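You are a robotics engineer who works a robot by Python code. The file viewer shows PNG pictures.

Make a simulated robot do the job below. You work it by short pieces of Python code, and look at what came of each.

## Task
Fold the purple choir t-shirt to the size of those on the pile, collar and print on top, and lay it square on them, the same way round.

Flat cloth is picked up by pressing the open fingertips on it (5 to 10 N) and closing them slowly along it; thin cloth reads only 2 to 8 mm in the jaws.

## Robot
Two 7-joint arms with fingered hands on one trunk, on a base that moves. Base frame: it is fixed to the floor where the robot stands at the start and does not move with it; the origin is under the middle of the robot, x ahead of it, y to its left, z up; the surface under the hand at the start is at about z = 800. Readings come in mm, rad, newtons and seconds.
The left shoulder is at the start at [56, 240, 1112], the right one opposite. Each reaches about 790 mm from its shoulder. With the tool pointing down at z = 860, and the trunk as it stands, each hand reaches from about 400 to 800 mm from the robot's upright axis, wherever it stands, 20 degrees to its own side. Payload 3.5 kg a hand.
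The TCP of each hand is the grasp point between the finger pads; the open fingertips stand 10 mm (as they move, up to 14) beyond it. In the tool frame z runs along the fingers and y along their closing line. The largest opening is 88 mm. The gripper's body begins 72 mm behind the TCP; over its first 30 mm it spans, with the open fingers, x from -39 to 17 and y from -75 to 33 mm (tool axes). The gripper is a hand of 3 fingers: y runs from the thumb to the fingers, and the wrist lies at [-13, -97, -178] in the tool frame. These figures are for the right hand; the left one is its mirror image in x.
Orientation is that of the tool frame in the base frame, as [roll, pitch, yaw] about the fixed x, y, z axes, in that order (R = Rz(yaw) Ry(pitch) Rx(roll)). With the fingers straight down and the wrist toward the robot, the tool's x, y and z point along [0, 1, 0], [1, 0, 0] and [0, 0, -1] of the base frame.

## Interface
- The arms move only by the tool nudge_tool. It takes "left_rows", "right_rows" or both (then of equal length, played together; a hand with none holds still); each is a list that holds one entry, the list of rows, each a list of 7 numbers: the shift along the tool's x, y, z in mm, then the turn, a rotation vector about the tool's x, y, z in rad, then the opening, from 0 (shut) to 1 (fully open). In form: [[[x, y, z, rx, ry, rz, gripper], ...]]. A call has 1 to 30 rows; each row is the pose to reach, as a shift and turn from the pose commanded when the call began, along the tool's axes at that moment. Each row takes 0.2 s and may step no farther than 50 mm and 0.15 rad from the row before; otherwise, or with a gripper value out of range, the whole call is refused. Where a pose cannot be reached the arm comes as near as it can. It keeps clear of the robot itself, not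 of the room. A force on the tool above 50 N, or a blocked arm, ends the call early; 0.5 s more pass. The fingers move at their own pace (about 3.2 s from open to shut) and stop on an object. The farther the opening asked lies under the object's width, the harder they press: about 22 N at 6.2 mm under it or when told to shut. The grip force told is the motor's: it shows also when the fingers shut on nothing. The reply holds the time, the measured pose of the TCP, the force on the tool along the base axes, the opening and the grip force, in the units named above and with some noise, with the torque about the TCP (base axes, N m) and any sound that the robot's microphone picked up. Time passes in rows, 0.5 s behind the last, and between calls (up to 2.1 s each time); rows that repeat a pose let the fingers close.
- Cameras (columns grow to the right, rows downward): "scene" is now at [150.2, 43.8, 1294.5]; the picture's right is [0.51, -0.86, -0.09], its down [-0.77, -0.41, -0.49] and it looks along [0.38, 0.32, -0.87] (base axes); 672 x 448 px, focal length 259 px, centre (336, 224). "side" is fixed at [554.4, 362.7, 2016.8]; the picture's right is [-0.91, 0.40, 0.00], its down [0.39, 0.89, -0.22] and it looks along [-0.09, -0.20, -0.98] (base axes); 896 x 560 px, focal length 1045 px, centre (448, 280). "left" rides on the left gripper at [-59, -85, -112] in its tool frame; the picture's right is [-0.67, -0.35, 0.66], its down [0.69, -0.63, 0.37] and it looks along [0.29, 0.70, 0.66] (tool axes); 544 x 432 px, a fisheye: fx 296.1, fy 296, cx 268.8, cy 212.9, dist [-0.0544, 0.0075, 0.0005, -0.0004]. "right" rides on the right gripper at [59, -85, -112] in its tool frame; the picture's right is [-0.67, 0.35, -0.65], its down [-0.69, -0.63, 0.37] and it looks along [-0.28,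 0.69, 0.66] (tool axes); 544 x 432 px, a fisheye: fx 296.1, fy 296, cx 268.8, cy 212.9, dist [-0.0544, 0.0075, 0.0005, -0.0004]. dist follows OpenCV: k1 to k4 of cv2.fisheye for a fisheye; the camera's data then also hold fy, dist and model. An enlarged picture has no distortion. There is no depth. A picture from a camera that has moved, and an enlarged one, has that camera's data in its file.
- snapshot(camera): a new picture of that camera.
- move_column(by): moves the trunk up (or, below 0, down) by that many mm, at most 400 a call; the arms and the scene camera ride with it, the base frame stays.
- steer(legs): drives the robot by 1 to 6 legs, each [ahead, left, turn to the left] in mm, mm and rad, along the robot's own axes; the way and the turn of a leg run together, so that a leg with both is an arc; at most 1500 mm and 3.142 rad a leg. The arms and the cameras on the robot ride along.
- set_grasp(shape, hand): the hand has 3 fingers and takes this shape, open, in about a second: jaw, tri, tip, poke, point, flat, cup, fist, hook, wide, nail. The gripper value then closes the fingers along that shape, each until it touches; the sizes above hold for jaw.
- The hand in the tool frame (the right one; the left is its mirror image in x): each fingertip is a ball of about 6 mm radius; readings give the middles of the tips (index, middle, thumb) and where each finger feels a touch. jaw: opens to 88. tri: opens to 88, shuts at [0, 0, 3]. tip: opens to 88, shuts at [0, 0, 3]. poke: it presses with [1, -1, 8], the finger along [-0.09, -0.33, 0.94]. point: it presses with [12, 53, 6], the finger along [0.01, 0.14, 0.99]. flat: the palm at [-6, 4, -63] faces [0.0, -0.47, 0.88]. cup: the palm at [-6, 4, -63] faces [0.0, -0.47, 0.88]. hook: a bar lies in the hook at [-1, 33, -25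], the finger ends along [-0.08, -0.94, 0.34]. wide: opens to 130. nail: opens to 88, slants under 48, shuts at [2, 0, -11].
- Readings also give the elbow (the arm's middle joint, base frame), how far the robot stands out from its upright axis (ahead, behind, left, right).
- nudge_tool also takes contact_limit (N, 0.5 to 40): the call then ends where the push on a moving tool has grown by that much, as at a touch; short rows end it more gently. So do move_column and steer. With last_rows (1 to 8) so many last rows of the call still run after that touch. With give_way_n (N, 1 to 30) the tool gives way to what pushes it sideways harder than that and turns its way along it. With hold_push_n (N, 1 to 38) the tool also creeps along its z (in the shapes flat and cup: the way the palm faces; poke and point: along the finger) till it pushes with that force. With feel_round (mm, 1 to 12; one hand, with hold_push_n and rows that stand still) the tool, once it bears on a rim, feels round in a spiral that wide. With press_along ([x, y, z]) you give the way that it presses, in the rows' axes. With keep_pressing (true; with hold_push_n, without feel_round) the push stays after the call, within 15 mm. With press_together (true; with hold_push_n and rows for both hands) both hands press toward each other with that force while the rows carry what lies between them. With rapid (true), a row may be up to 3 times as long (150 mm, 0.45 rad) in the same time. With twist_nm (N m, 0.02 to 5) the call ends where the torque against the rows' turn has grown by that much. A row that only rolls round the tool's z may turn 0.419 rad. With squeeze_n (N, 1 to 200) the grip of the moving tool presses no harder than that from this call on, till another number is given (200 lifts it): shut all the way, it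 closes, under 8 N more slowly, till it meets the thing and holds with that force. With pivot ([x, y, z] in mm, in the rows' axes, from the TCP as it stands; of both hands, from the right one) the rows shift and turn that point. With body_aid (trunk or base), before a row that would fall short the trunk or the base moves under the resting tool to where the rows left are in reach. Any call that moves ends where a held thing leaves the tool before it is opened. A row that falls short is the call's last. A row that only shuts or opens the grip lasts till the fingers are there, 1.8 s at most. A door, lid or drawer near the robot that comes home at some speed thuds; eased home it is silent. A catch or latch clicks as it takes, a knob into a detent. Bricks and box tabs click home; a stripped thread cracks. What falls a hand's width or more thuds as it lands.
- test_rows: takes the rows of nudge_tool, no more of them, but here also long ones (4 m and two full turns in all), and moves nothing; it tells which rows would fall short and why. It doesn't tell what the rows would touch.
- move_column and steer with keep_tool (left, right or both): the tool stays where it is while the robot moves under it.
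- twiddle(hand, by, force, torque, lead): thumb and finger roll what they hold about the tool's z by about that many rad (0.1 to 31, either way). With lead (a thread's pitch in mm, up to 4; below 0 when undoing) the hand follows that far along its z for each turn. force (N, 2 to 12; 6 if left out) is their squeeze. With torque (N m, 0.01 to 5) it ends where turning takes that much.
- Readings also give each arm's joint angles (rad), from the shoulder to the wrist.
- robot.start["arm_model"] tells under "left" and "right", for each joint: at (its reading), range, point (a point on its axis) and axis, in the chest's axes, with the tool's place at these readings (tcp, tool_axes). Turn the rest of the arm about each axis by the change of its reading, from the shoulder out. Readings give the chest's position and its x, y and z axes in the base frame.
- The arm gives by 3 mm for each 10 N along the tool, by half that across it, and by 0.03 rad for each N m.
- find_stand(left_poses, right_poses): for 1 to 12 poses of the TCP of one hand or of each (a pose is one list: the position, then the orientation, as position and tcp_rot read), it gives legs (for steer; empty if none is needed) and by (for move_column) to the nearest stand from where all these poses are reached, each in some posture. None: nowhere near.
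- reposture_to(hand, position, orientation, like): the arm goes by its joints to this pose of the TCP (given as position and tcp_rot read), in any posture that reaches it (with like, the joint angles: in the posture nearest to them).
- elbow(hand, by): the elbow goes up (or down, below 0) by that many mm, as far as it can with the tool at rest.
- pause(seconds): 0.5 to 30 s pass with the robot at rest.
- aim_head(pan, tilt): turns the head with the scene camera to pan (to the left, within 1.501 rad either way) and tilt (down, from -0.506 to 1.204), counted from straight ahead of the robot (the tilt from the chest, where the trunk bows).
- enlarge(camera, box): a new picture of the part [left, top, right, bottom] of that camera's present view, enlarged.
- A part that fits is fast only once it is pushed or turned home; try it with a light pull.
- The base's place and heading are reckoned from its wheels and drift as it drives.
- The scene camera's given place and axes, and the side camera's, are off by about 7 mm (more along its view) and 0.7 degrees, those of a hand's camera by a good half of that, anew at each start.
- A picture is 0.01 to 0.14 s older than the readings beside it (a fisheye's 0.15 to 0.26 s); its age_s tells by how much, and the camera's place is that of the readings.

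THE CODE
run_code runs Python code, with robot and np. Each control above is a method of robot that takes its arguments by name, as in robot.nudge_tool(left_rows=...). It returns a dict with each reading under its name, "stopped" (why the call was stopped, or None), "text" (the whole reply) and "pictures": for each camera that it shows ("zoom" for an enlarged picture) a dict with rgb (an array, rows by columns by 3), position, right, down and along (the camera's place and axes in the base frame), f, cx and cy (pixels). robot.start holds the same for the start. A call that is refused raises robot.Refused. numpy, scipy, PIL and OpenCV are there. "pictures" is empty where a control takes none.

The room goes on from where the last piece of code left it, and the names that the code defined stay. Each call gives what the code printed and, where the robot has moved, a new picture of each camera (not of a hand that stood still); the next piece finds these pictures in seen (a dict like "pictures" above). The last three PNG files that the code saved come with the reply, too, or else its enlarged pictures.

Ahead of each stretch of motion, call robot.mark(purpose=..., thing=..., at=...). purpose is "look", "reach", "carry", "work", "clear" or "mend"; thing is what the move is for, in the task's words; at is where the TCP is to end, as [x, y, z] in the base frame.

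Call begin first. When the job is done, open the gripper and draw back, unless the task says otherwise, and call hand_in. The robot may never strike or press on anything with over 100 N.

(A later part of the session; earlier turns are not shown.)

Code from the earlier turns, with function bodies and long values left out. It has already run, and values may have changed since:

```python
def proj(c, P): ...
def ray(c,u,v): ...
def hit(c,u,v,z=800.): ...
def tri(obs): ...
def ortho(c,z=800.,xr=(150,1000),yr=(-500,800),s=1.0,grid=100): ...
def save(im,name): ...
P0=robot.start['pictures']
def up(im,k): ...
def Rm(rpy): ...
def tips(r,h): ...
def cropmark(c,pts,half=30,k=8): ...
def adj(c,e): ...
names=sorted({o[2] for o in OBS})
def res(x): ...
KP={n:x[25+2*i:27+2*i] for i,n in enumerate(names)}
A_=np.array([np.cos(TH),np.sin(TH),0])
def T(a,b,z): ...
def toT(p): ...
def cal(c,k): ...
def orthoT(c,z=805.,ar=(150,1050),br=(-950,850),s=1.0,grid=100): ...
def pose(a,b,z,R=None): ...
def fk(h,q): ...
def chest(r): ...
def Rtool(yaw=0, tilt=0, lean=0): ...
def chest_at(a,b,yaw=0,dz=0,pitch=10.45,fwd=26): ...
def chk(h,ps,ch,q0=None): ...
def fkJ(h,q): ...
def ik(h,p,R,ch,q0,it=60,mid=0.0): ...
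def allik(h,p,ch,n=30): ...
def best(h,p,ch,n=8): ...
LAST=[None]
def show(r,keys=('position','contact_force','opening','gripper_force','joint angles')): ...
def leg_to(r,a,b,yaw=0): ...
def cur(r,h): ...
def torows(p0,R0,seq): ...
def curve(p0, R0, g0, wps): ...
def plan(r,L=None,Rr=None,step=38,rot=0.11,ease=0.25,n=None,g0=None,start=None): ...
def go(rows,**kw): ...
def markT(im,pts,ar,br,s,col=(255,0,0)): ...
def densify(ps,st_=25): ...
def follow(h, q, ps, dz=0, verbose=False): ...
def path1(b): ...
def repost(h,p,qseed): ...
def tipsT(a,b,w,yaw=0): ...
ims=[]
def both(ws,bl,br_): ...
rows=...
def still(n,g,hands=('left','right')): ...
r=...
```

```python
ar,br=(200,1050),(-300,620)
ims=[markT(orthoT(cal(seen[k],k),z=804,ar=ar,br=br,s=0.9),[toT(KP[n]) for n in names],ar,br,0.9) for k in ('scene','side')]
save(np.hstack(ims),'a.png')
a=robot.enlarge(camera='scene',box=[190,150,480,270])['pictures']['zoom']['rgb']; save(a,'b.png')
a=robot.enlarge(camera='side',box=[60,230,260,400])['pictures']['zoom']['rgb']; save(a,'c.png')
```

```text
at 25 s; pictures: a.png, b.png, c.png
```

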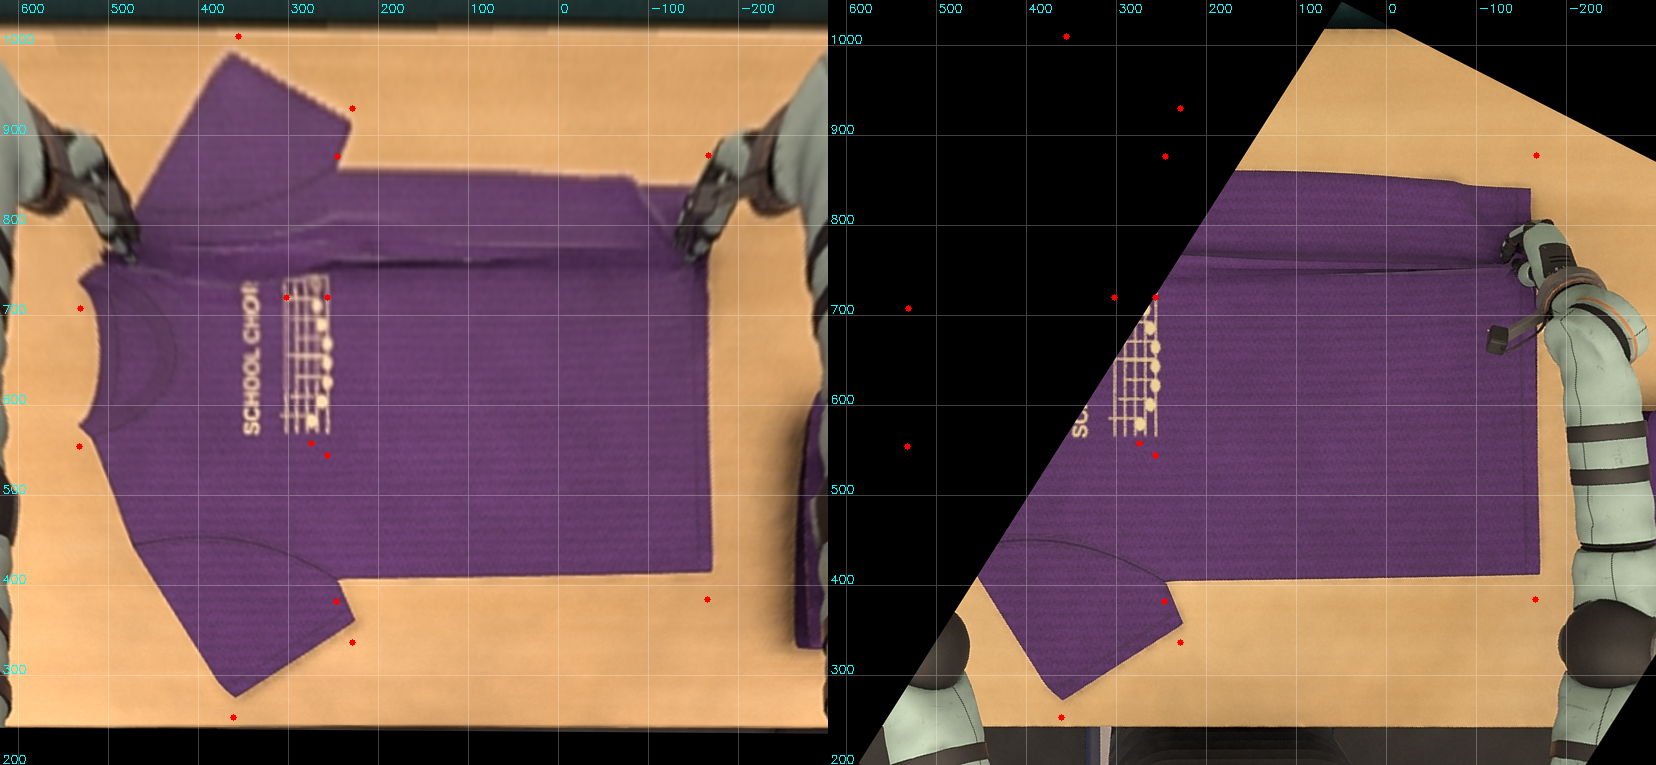

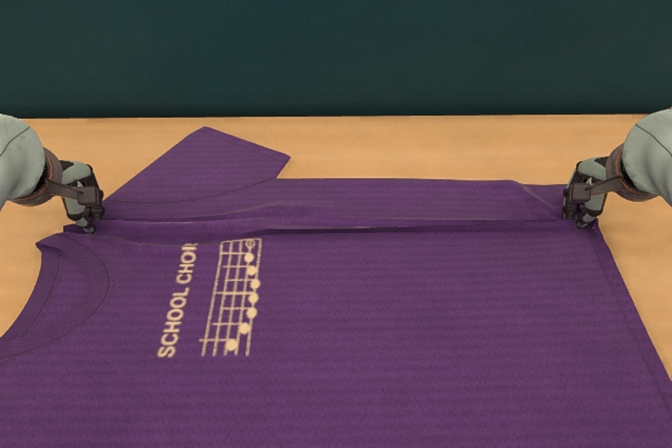

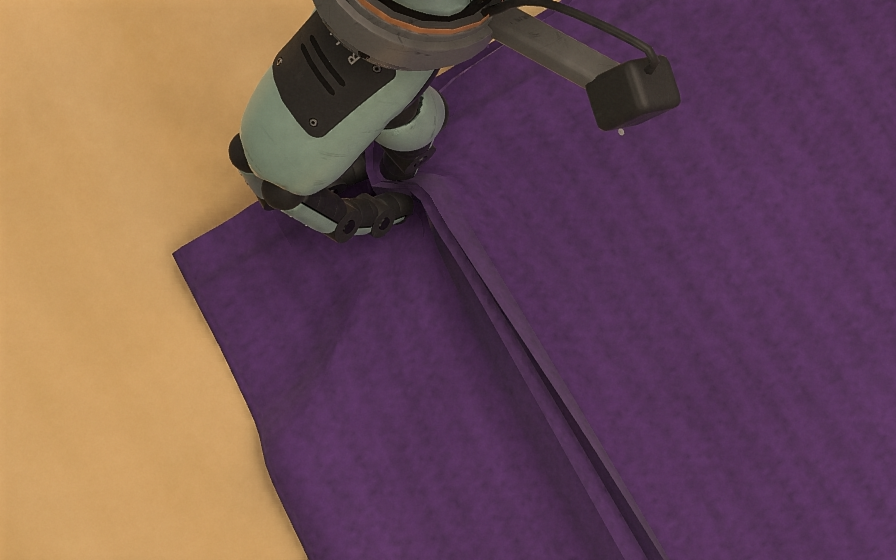

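```python
robot.mark(purpose='work',thing='purple choir t-shirt, lift by the far fold line',at=T(840,472,1325).tolist())
rows=plan(LAST[0],*both([(764,850,2,0),(765,920,12,0),(775,1050,32,0),(800,1200,52,0),(840,1325,62,0)],471.5,-146),step=28,ease=.4)
print(len(rows['left_rows'][0]))
r=go(rows)
```

```text
24
t 30.3 stopped: None
left T [ 841.8  469.8 1322.6] z [ 0.88  0.   -0.47] y [ 0.47 -0.01  0.88] F [-0.6, -3.5, -1.4] open 3.8 gf 22.6 q [ 1.71  0.75 -0.37  0.72  0.73 -0.55  0.34]
right T [ 843.4 -146.7 1322.4] z [ 0.88  0.   -0.47] y [ 0.47 -0.    0.88] F [-1.9, 1.2, -0.5] open 2.6 gf 22.0 q [ 1.71  0.74 -0.37  0.71  0.71 -0.55  0.36]
base T [ 20.6 155.2] hd 0.02 chest [  49.  159. 1115.] pitch 10.6 [-194.0, 261.0]
  > left joints allow a turn about the tool's z of: [0.0, -0.873]
  > right joints allow a turn about the tool's z of: [0.873, 0.0]
at 31 s; pictures: scene, right, left, side
```

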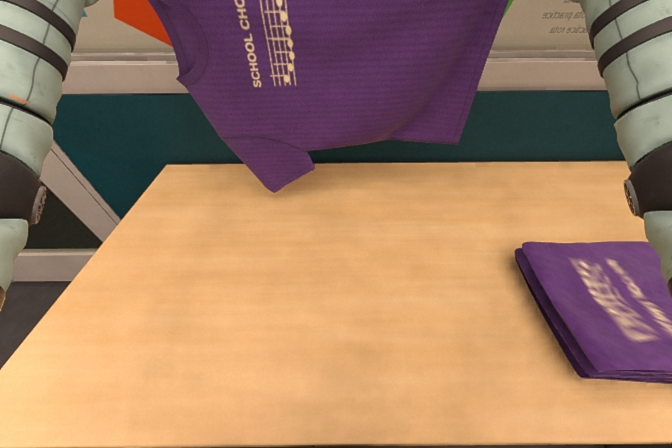

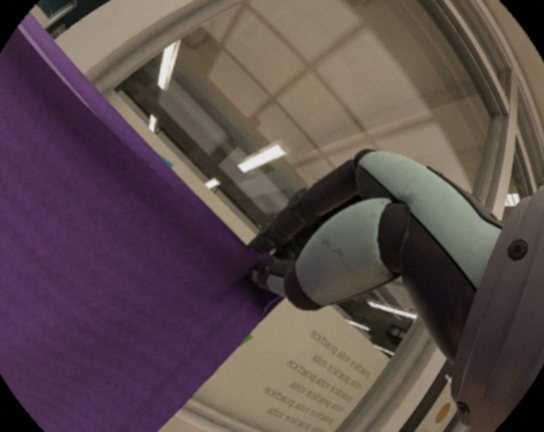

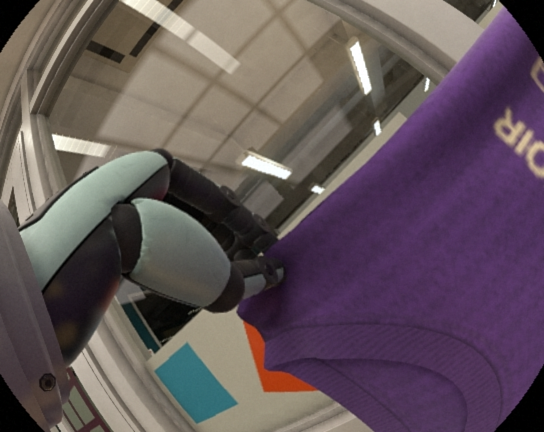

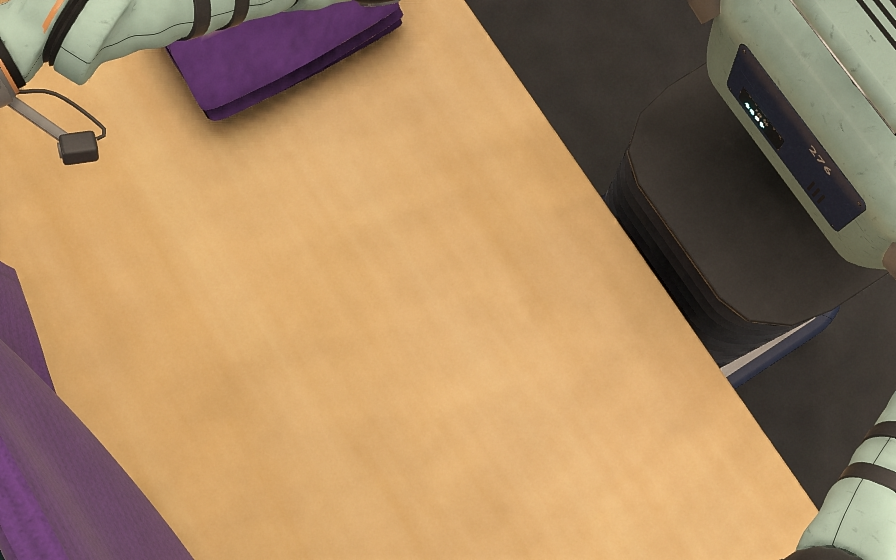

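```python
def hitA(c,u,v,a):
    D=ray(c,u,v); p=np.asarray(c['position']); return toT(p+D*(a-p@A_)/(D@A_))
c=cal(robot.snapshot(camera='scene')['pictures']['scene'],'scene')
for nm,uv in dict(tip=(275,192),cuff=(314,168),pit=(308,151),hem=(460,143),neck=(178,78)).items():
    print(nm,[np.round(hitA(c,*uv,a)).tolist() for a in (810,842,870)])
save(robot.enlarge(camera='scene',box=[140,0,520,220])['pictures']['zoom']['rgb'],'a.png')
```

```text
tip [[810.0, 338.0, 839.0], [842.0, 348.0, 813.0], [870.0, 356.0, 791.0]]
cuff [[810.0, 218.0, 921.0], [842.0, 221.0, 899.0], [870.0, 224.0, 881.0]]
pit [[810.0, 230.0, 972.0], [842.0, 234.0, 954.0], [870.0, 237.0, 938.0]]
hem [[810.0, -155.0, 991.0], [842.0, -172.0, 974.0], [870.0, -187.0, 958.0]]
neck [[810.0, 489.0, 1145.0], [842.0, 506.0, 1135.0], [870.0, 521.0, 1127.0]]
at 31 s; pictures: a.png
```

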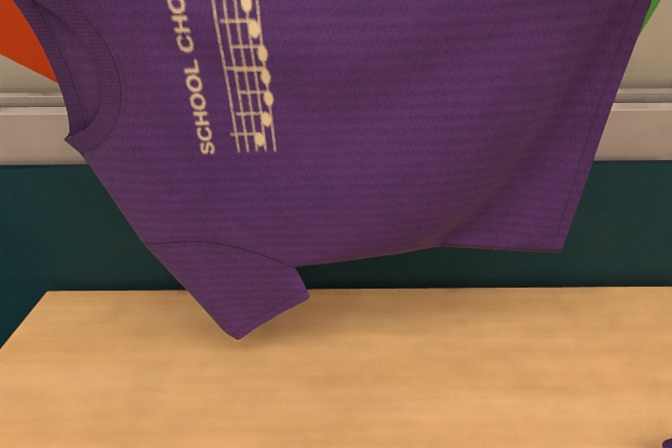

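```python
robot.mark(purpose='work',thing='purple choir t-shirt, lay it face down with the far side folded in',at=T(330,471,818).tolist())
rows=plan(LAST[0],*both([(838,1303,60,0),(765,1230,52,0),(690,1158,40,0),(555,1018,20,0)],471,-146.5),step=24,ease=.4)
print(len(rows['left_rows'][0]))
r=go(rows)
```

```text
22
t 36.7 stopped: None
left T [ 554.9  469.2 1015.8] z [ 0.34 -0.01 -0.94] y [0.94 0.   0.34] F [0.9, -2.0, 0.5] open 3.8 gf 21.5 q [ 0.62  1.2  -0.08  2.2   1.24 -1.6   1.27]
right T [ 554.3 -147.7 1016.7] z [ 0.34 -0.   -0.94] y [ 0.94 -0.    0.34] F [-0.6, 0.2, -0.9] open 2.6 gf 21.5 q [ 0.64  1.2  -0.09  2.21  1.25 -1.62  1.29]
base T [ 20.6 155.2] hd 0.02 chest [  47.  159. 1114.] pitch 10.5 [-194.0, 261.0]
  > left joints allow a turn about the tool's z of: [2.618, -1.047]
  > right joints allow a turn about the tool's z of: [0.873, -2.618]
at 37 s; pictures: scene, right, left, side
```

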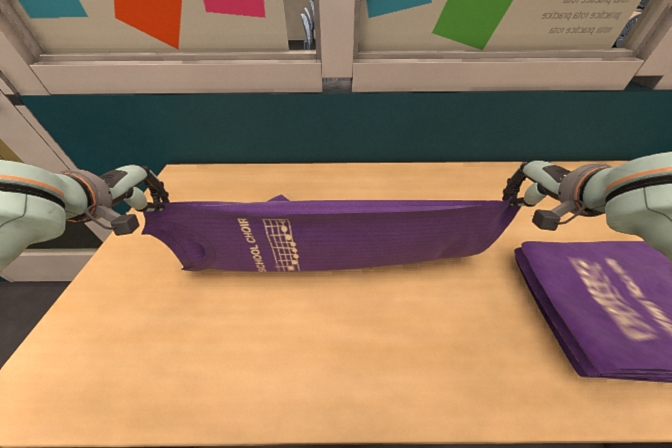

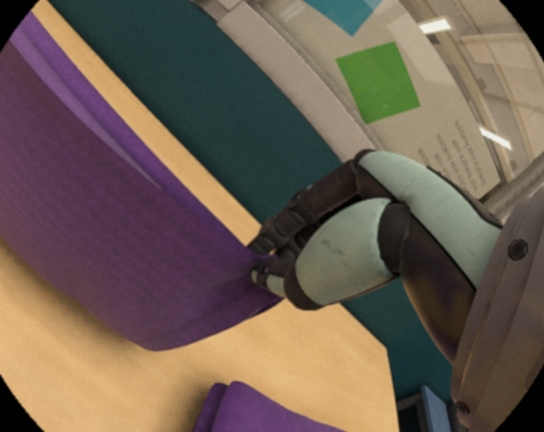

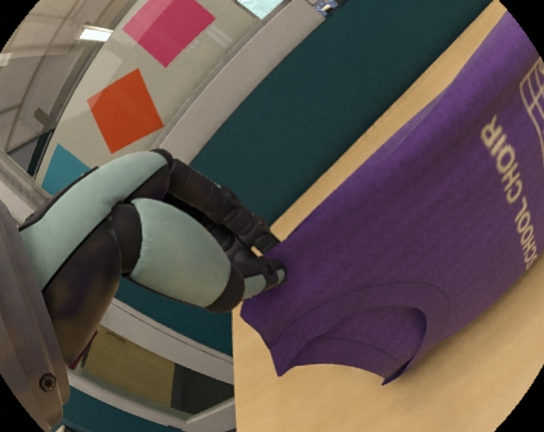

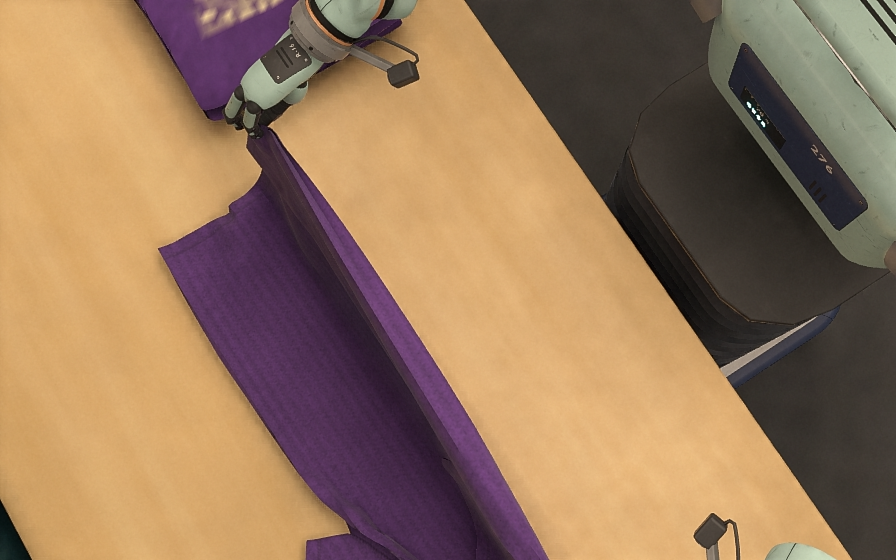

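```python
cs=cal(P0['side'],'side')
print(toT(hit(cs,159,248,804)),toT(hit(cs,350,533,804)))
r=LAST[0]
for ba in (-55,-65):
  for h,b in (('left',470),('right',-147)):
    print(ba,follow(h,np.array(r[h+'_joint angles']),[(555+ba-20,b,1016,0,20,0,ba,155),(412,b,920,0,14,0,ba,155),(368,b,855,0,18,0,ba,155),(345,b,816,0,22,0,ba,155),(325,b,880,0,10,0,ba,155)]))
robot.mark(purpose='work',thing='purple choir t-shirt, lay it face down with the far side folded in',at=T(345,471,818).tolist())
r=robot.steer(legs=[[-80,0,0]]); show(r)
```

```text
[ 723.82809948 -169.93283881  804.        ] [702.74087003 235.18455901 804.        ]
-55 (np.float64(20.62901781985328), np.float64(0.9207612723557546), np.float64(0.5168963538571272), array([-1.65586398e-01,  1.56474632e+00, -1.71627187e-05,  2.47327000e+00,
        8.43202566e-01, -1.06215340e+00,  1.49613191e+00]))
-55 (np.float64(28.384390842239316), np.float64(0.9654648352163531), np.float64(0.36903905599422493), array([-2.39359457e-02,  1.24146861e+00, -5.36223257e-04,  2.47327000e+00,
        9.95987564e-01, -1.35721657e+00,  1.30566097e+00]))
-65 (np.float64(13.752034148783379), np.float64(0.9609871385895021), np.float64(0.39713226921234646), array([-8.24482290e-02,  1.39451305e+00, -4.79419699e-05,  2.47327000e+00,
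        9.30143617e-01, -1.22399300e+00,  1.39032316e+00]))
-65 (np.float64(20.878246130445163), np.float64(1.005685263181021), np.float64(0.36654630494590373), array([ 1.94358383e-02,  1.15901476e+00, -6.01852959e-04,  2.47327000e+00,
        1.01591538e+00, -1.45084347e+00,  1.28377877e+00]))
t 38.9 stopped: None
left T [ 475.5  469.3 1015.5] z [ 0.34 -0.01 -0.94] y [0.94 0.   0.34] F [-0.9, -2.0, -0.8] open 3.8 gf 21.8 q [ 0.62  1.19 -0.08  2.19  1.24 -1.6   1.27]
right T [ 475.2 -147.4 1016.4] z [ 0.34 -0.   -0.94] y [ 0.94 -0.    0.34] F [1.5, 0.1, 2.3] open 2.6 gf 22.2 q [ 0.64  1.2  -0.1   2.2   1.24 -1.62  1.29]
base T [-60.  159.8] hd 0.07 chest [ -33.  159. 1115.] pitch 10.5 [-193.0, 261.0]
at 39 s; pictures: scene, right, left, side
```

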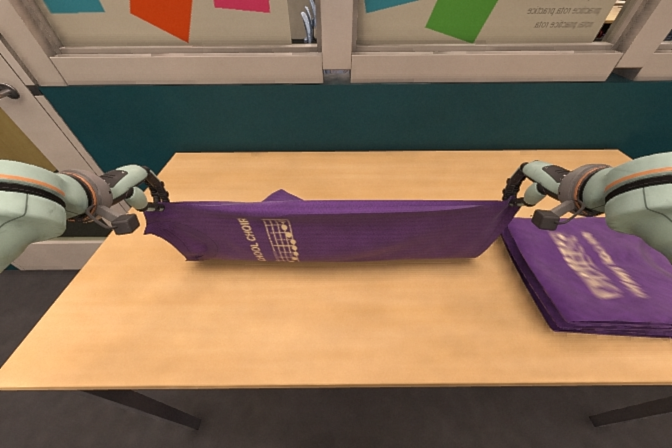

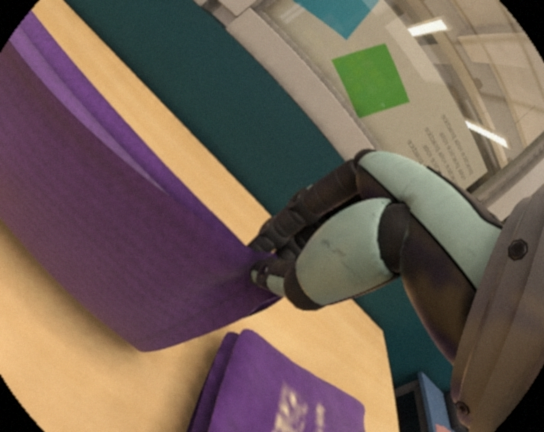

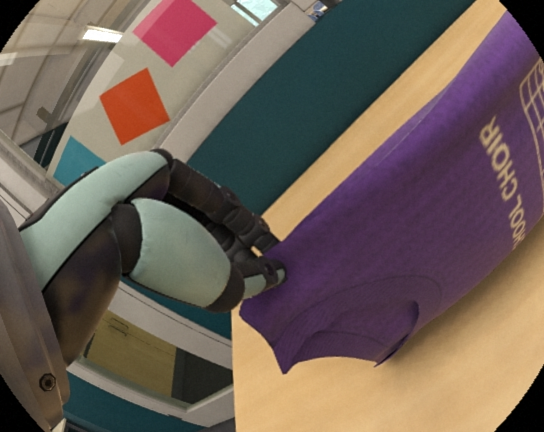

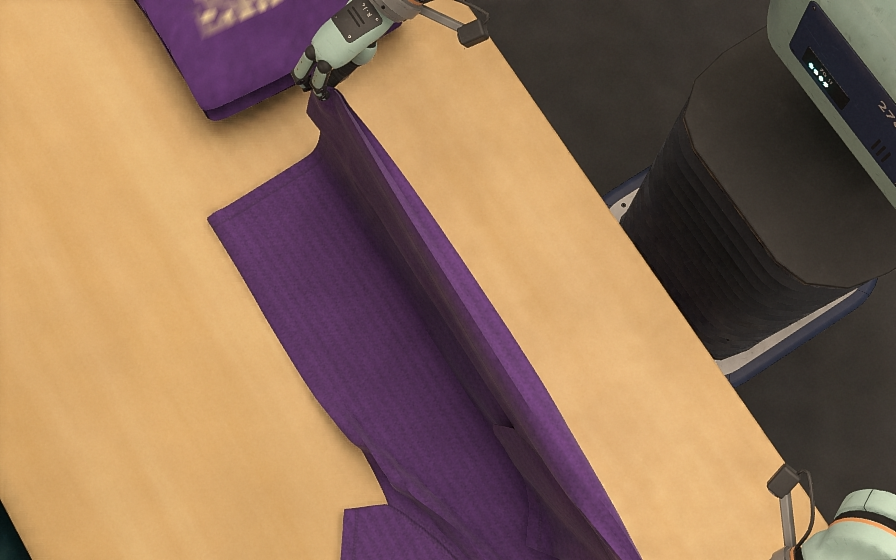

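```python
print(toT(hit(cs,208,217,804)),toT(hit(cs,388,502,804)))
r=LAST[0]
for ba in (-120,-135,-150):
  for h,b in (('right',-147),):
    print(ba,follow(h,np.array(r[h+'_joint angles']),[(475,b,1016,0,20,0,-60,159),(475,b,1016,0,20,0,ba,159),(385,b,920,0,16,0,ba,159),(330,b,855,0,20,0,ba,159),(300,b,816,0,24,0,ba,159),(280,b,880,0,10,0,ba,159)]))
r=robot.steer(legs=[[-85,0,0]],keep_tool='both'); show(r)
```

```text
[ 655.46057591 -172.09517573  804.        ] [648.75213572 229.05450647 804.        ]
-120 (np.float64(11.66449932426097), np.float64(1.0143607543947535), np.float64(0.37047059373812996), array([ 3.52856508e-02,  1.14337720e+00, -6.05547024e-04,  2.47327000e+00,
        1.01581199e+00, -1.47798987e+00,  1.28652764e+00]))
-135 (np.float64(0.019238729020898463), np.float64(1.0723296665003224), np.float64(0.33930140672361375), array([ 0.08374945,  1.15184948, -0.04198649,  2.47326208,  1.00342753,
       -1.50702808,  1.32914579]))
-150 (np.float64(0.018204791874893864), np.float64(1.1287722114078629), np.float64(0.33186351279860415), array([ 0.14561576,  1.14480782, -0.07793682,  2.42603931,  1.01247584,
       -1.50763179,  1.31701208]))
t 42.8 stopped: None
left T [ 476.   469.2 1014.3] z [ 0.34 -0.01 -0.94] y [0.94 0.   0.34] F [-1.1, -0.7, -0.2] open 3.8 gf 21.5 q [ 0.86  1.04 -0.24  1.86  1.15 -1.51  1.08]
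right T [ 475.6 -146.1 1015.7] z [ 0.34 -0.   -0.94] y [ 0.94 -0.    0.34] F [0.7, 0.5, 1.1] open 2.6 gf 22.2 q [ 0.87  1.05 -0.25  1.87  1.15 -1.53  1.1 ]
base T [-142.8  158.2] hd 0.13 chest [-117.  160. 1114.] pitch 10.6 [-193.0, 261.0]
at 43 s; pictures: scene, side
```

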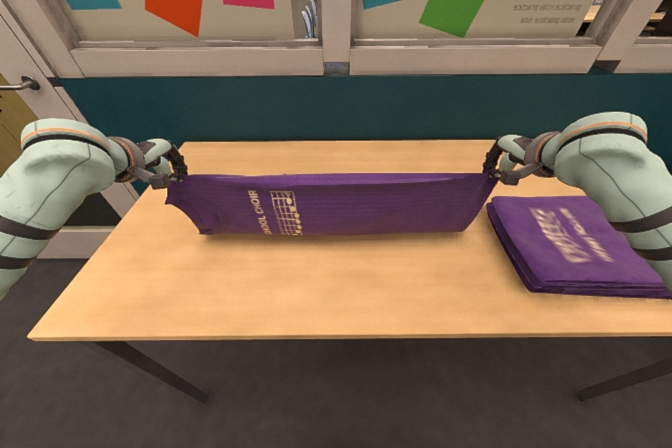

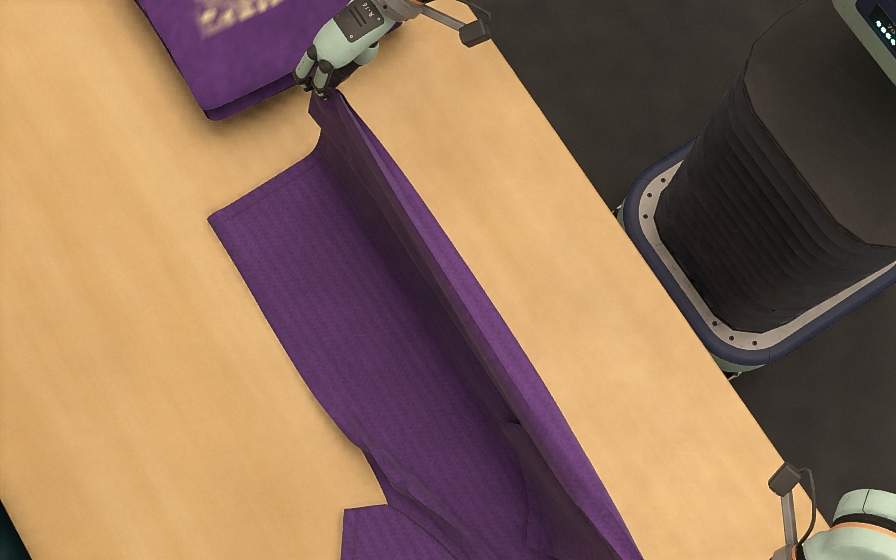

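```python
rows=plan(LAST[0],*both([(385,925,20,0),(330,860,23,0),(303,820,25,0)],470.5,-146.5),step=20,ease=.5)
print(len(rows['left_rows'][0]))
r=go(rows)
```

```text
18
t 47.5 stopped: None
left T [302.2 470.5 820.4] z [ 0.42 -0.   -0.91] y [ 0.91 -0.    0.42] F [0.3, -1.7, 1.4] open 3.8 gf 22.1 q [-0.06  0.91 -0.14  2.31  0.36 -1.03  1.13]
right T [ 301.9 -145.9  820.5] z [ 0.42 -0.   -0.91] y [ 0.91 -0.    0.42] F [1.4, -0.1, 4.6] open 2.6 gf 21.9 q [-0.05  0.91 -0.17  2.33  0.34 -1.06  1.17]
base T [-142.7  158.2] hd 0.13 chest [-120.  159. 1114.] pitch 10.5 [-193.0, 261.0]
  > left joints allow a turn about the tool's z of: [0.873, -1.396]
  > right joints allow a turn about the tool's z of: [1.396, -0.873]
at 47 s; pictures: scene, right, left, side
```

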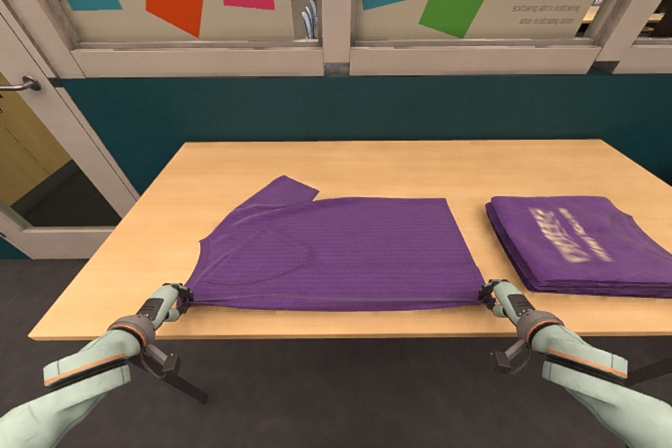

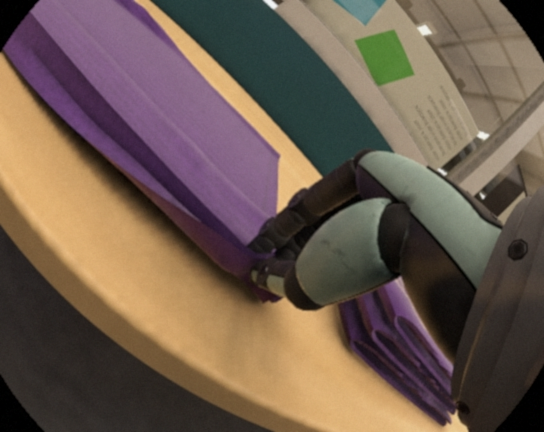

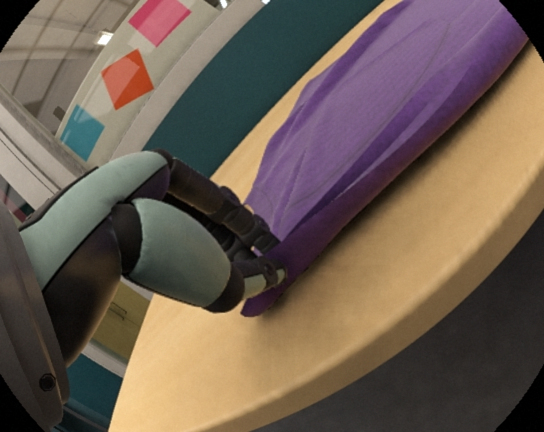

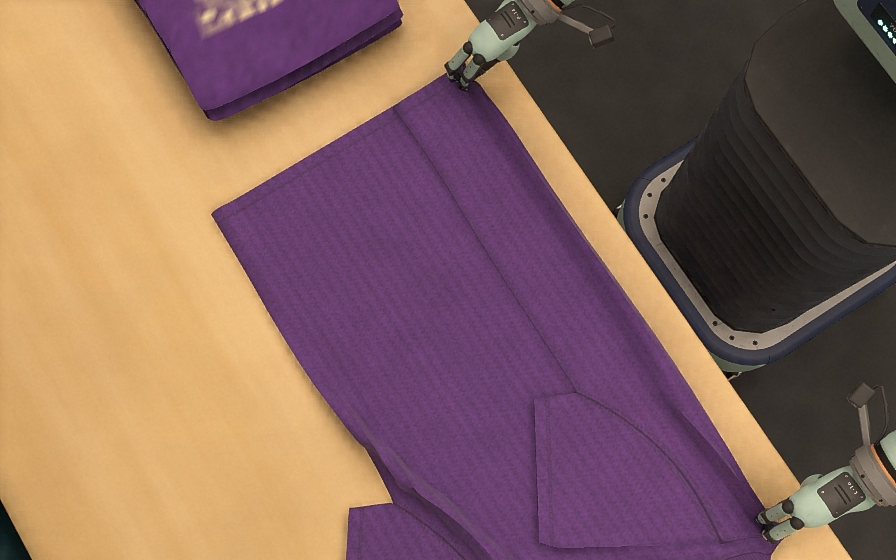

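```python
robot.mark(purpose='clear',thing='purple choir t-shirt',at=T(300,470,900).tolist())
r=LAST[0]
def seqrows(r,h,ws):
    p0,R0=cur(r,h); return [torows(p0,R0,[(T(*w[:3]),Rtool(*w[3]),w[4]) for w in ws])]
ws=[(302,820,25,.1),(302,821,25,.2),(301,823,25,.3),(300,825,25,.38),(299,828,25,.42),(296,835,24,.45),(291,848,22,.45),(288,865,19,.45),(289,883,15,.45),(294,897,12,.45),(298,903,10,.45)]
L,Rr=both(ws,470.5,-146)
r=go(dict(left_rows=seqrows(r,'left',L),right_rows=seqrows(r,'right',Rr)))
def look(ar=(200,900),br=(-300,620),s=0.9,z=804,keys=('scene','side'),pts=(),name='a.png',grid=100,gain=1.0):
    ims=[]
    for k in keys:
        c=robot.snapshot(camera=k)['pictures'][k]; SN[k]=c
        ims.append(markT(orthoT(cal(c,k),z=z,ar=ar,br=br,s=s,grid=grid),pts,ar,br,s))
    im=np.hstack(ims) if ims[0].shape[1]*len(ims)<1900 else np.vstack(ims)
    save(np.clip(im*float(gain),0,255).astype(np.uint8),name)
SN={}
look(s=1.3,grid=50)
```

```text
t 51.3 stopped: None
left T [297.9 469.8 902.1] z [ 0.18  0.   -0.98] y [ 0.98 -0.    0.18] F [0.4, -0.2, -0.4] open 38.9 gf 0.0 q [ 0.2   1.2  -0.04  2.41  1.11 -1.53  1.32]
right T [ 297.9 -146.3  902.3] z [ 0.18 -0.   -0.98] y [ 0.98 -0.    0.18] F [0.4, -2.7, 0.2] open 38.0 gf 0.1 q [ 0.21  1.19 -0.06  2.42  1.1  -1.54  1.35]
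base T [-142.7  158.2] hd 0.13 chest [-119.  160. 1114.] pitch 10.5 [-193.0, 261.0]
  > left joints allow a turn about the tool's z of: [5.236, -0.698]
  > right joints allow a turn about the tool's z of: [0.698, -5.236]
at 51 s; pictures: scene, right, left, side, a.png
```

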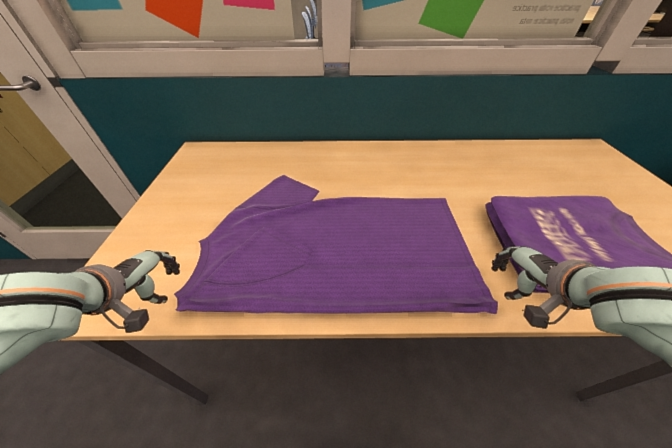

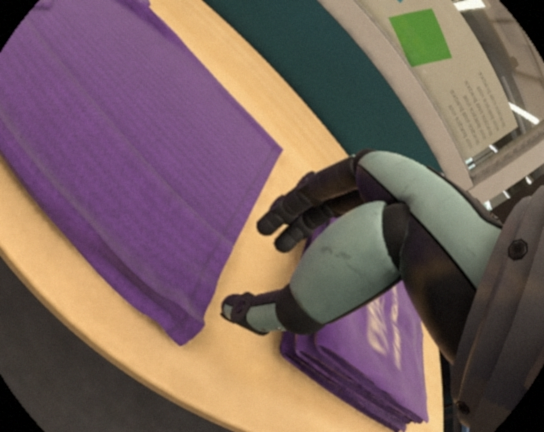

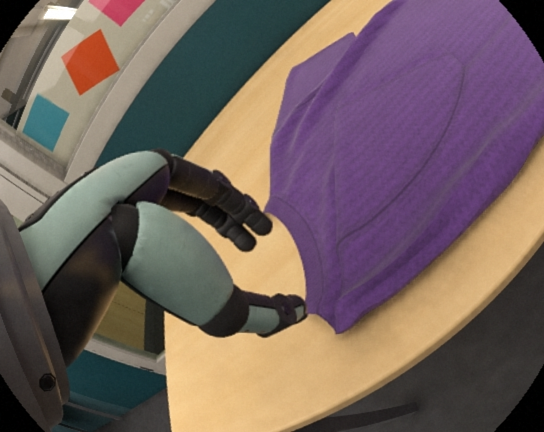

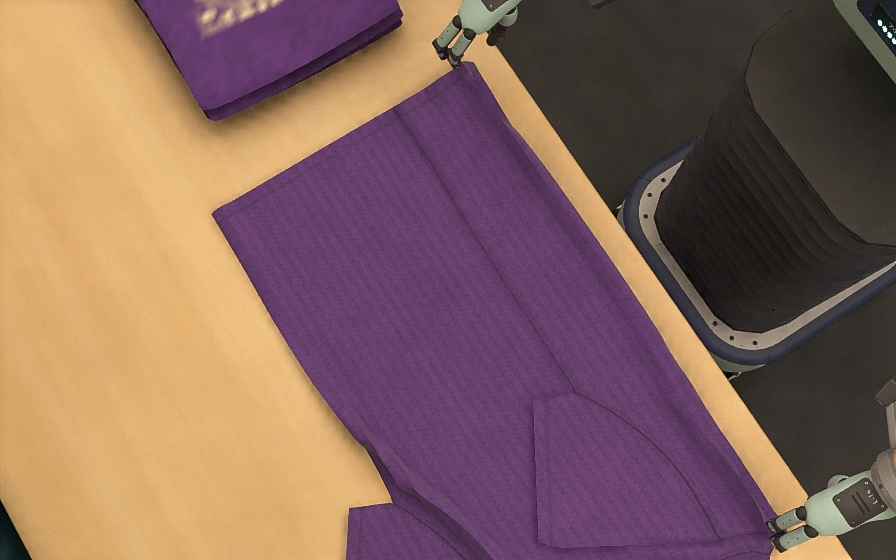

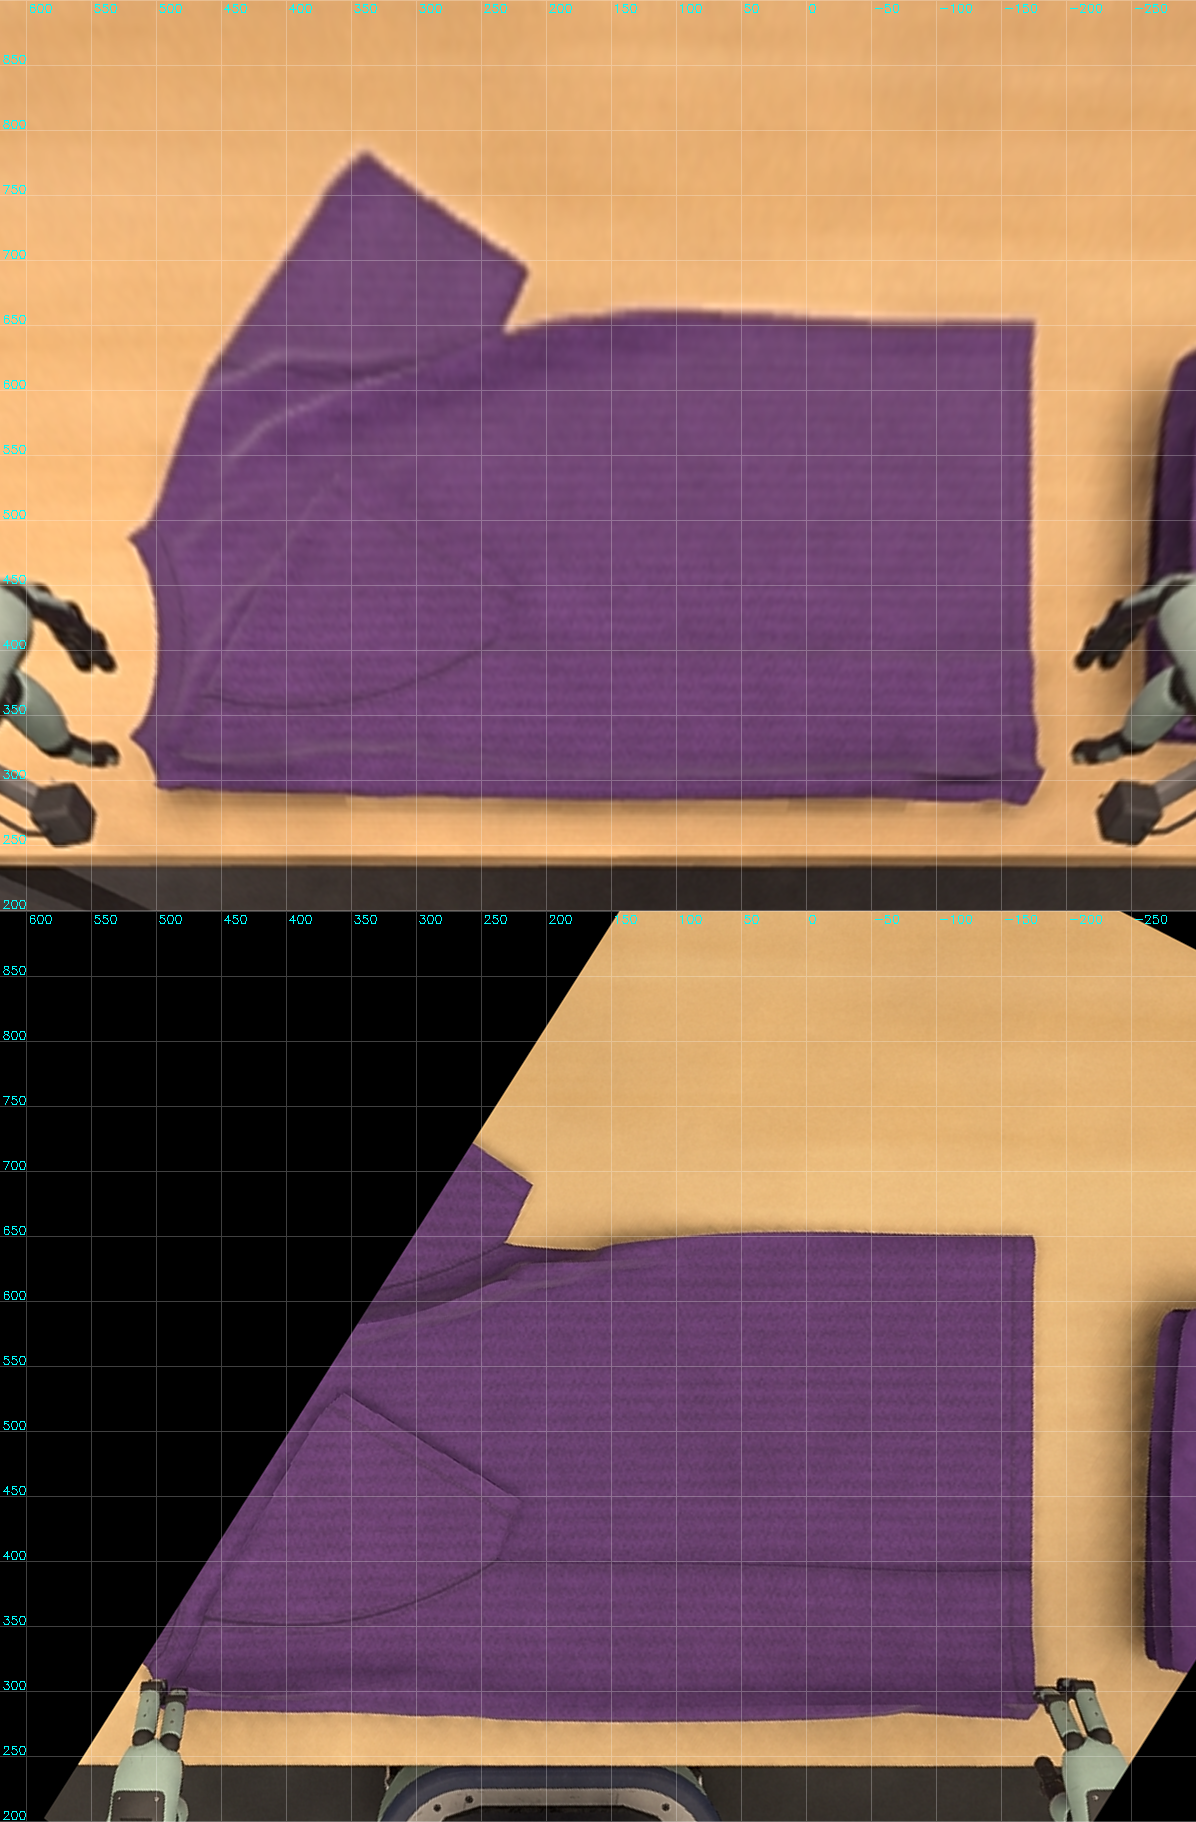

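```python
def gain(im,g=1.5): return np.clip(im*float(g),0,255).astype(np.uint8)
zr=robot.enlarge(camera='right',box=[130,220,260,350])['pictures']['zoom']; 
zl=robot.enlarge(camera='left',box=[260,190,410,340])['pictures']['zoom']
save(gain(np.hstack([zr['rgb'],zl['rgb']])),'a.png')
zs=robot.enlarge(camera='scene',box=[165,165,345,320])['pictures']['zoom']; save(gain(zs['rgb']),'b.png')
zs2=robot.enlarge(camera='scene',box=[420,250,520,325])['pictures']['zoom']; save(gain(zs2['rgb']),'c.png')
```

```text
at 51 s; pictures: a.png, b.png, c.png
```

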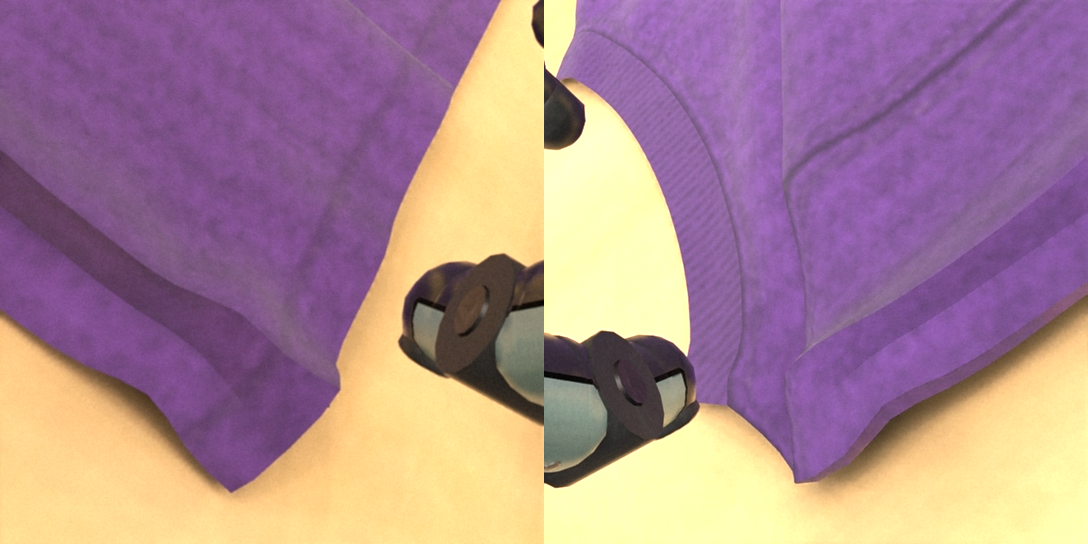

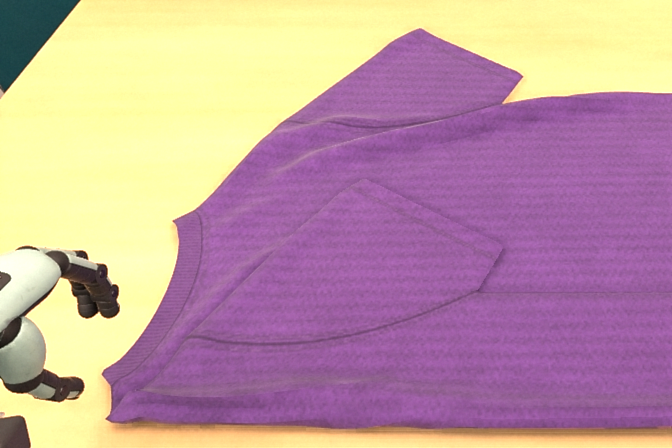

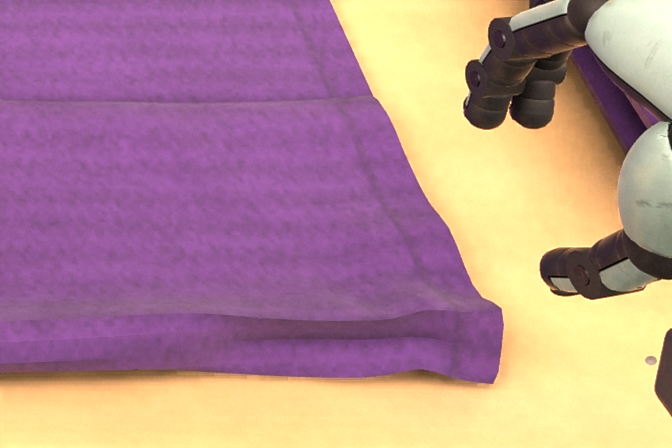

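```python
r=LAST[0]
def p2L(ba,bb,t=15,ln=0): return [(298,470,902,0,10,0,-143,158),(480,400,930,0,5,0,-143,158),(480+ba+143,400+bb-158,930,0,5,0,ba,bb),(739,330,850,0,0,0,ba,bb),(739,330,810,0,0,0,ba,bb),(690,330,900,0,0,0,ba,bb),(570,330,940,0,5,0,ba,bb),(460,330,900,0,t*.7,ln*.7,ba,bb),(400,330,826,0,t,ln,ba,bb)]
def p2R(ba,bb): return [(298,-146,902,0,10,0,-143,158),(400,-110,930,0,5,0,-143,158),(400+ba+143,-110+bb-158,930,0,5,0,ba,bb),(630,-152,850,0,0,0,ba,bb),(630,-152,810,0,0,0,ba,bb),(570,-152,860,0,10,0,ba,bb),(505,-152,826,0,25,0,ba,bb)]
for ba in (-25,-10,5):
  for bb in (-40,20,80,140):
    a=follow('left',np.array(r['left_joint angles']),p2L(ba,bb)[:5]); a2=follow('left',a[3],p2L(ba,bb)[4:]); b=follow('right',np.array(r['right_joint angles']),p2R(ba,bb))
    print(ba,bb,'L %.0f q4 %.2f | %.0f %.2f'%(a[0],a[3][3],a2[0],a2[1]),np.round(a2[3],2),'R %.0f %.2f'%b[:2])
```

```text
-25 -40 L 29 q4 0.38 | 32 0.80 [ 0.24  1.73 -0.71  2.29  0.22 -0.78  1.93] R 0 0.87
-25 20 L 18 q4 0.07 | 17 0.96 [ 0.33  1.53 -0.7   2.39  0.41 -1.09  1.81] R 0 0.98
-25 80 L 9 q4 0.31 | 315 0.75 [ 1.23  0.53  0.13  0.07  1.24 -1.13 -0.46] R 0 1.08
-25 140 L 9 q4 0.31 | 319 0.45 [ 1.45  0.05 -0.12  0.07  0.31 -1.11  0.71] R 0 1.11
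-10 -40 L 14 q4 0.38 | 272 0.89 [ 0.93  0.87  0.17  0.07  1.97 -1.44 -0.92] R 0 0.90
-10 20 L 0 q4 0.25 | 0 0.89 [-0.08  1.05 -0.12  2.41  0.62 -1.23  1.23] R 0 1.01
-10 80 L 0 q4 0.48 | 0 0.86 [ 0.14  1.02 -0.41  2.47  0.55 -1.48  1.47] R 0 1.11
-10 140 L 0 q4 0.48 | 0 0.77 [ 0.23  0.71 -0.51  2.47  0.5  -1.75  1.43] R 0 1.11
5 -40 L 0 q4 0.37 | 0 0.86 [-0.3   1.01  0.15  2.34  0.75 -1.02  0.93] R 0 0.92
5 20 L 0 q4 0.63 | 0 0.99 [-0.14  1.05 -0.1   2.45  0.59 -1.22  1.23] R 0 1.03
5 80 L 0 q4 0.72 | 9 0.64 [-0.05  0.23 -0.    2.47  0.59 -1.58  0.65] R 0 1.11
5 140 L 0 q4 0.72 | 7 0.04 [-0.09 -0.36 -0.05  2.47  0.28 -1.54  0.17] R 0 1.11
at 51 s; pictures: none, as the robot has not moved
```

```python
robot.mark(purpose='reach',thing='purple choir t-shirt, open sleeve and hem corner',at=T(739,330,812).tolist())
r=robot.steer(legs=[leg_to(LAST[0],2,40)]); show(r)
look(ar=(220,850),br=(-300,580),s=1.0,grid=50)
```

```text
t 53.4 stopped: None
left T [445.4 347.5 902.4] z [ 0.18  0.   -0.98] y [ 0.98 -0.01  0.18] F [0.1, -0.3, 0.7] open 38.9 gf 0.1 q [ 0.2   1.2  -0.04  2.41  1.11 -1.53  1.32]
right T [ 441.9 -268.5  902.5] z [ 0.18 -0.   -0.98] y [ 0.98 -0.01  0.18] F [1.8, -1.9, 0.4] open 38.0 gf 0.0 q [ 0.21  1.19 -0.05  2.42  1.1  -1.54  1.35]
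base T [-0.2 37.4] hd -0.21 chest [  27.   40. 1114.] pitch 10.5 [-193.0, 261.0]
at 53 s; pictures: scene, right, left, side, a.png
```

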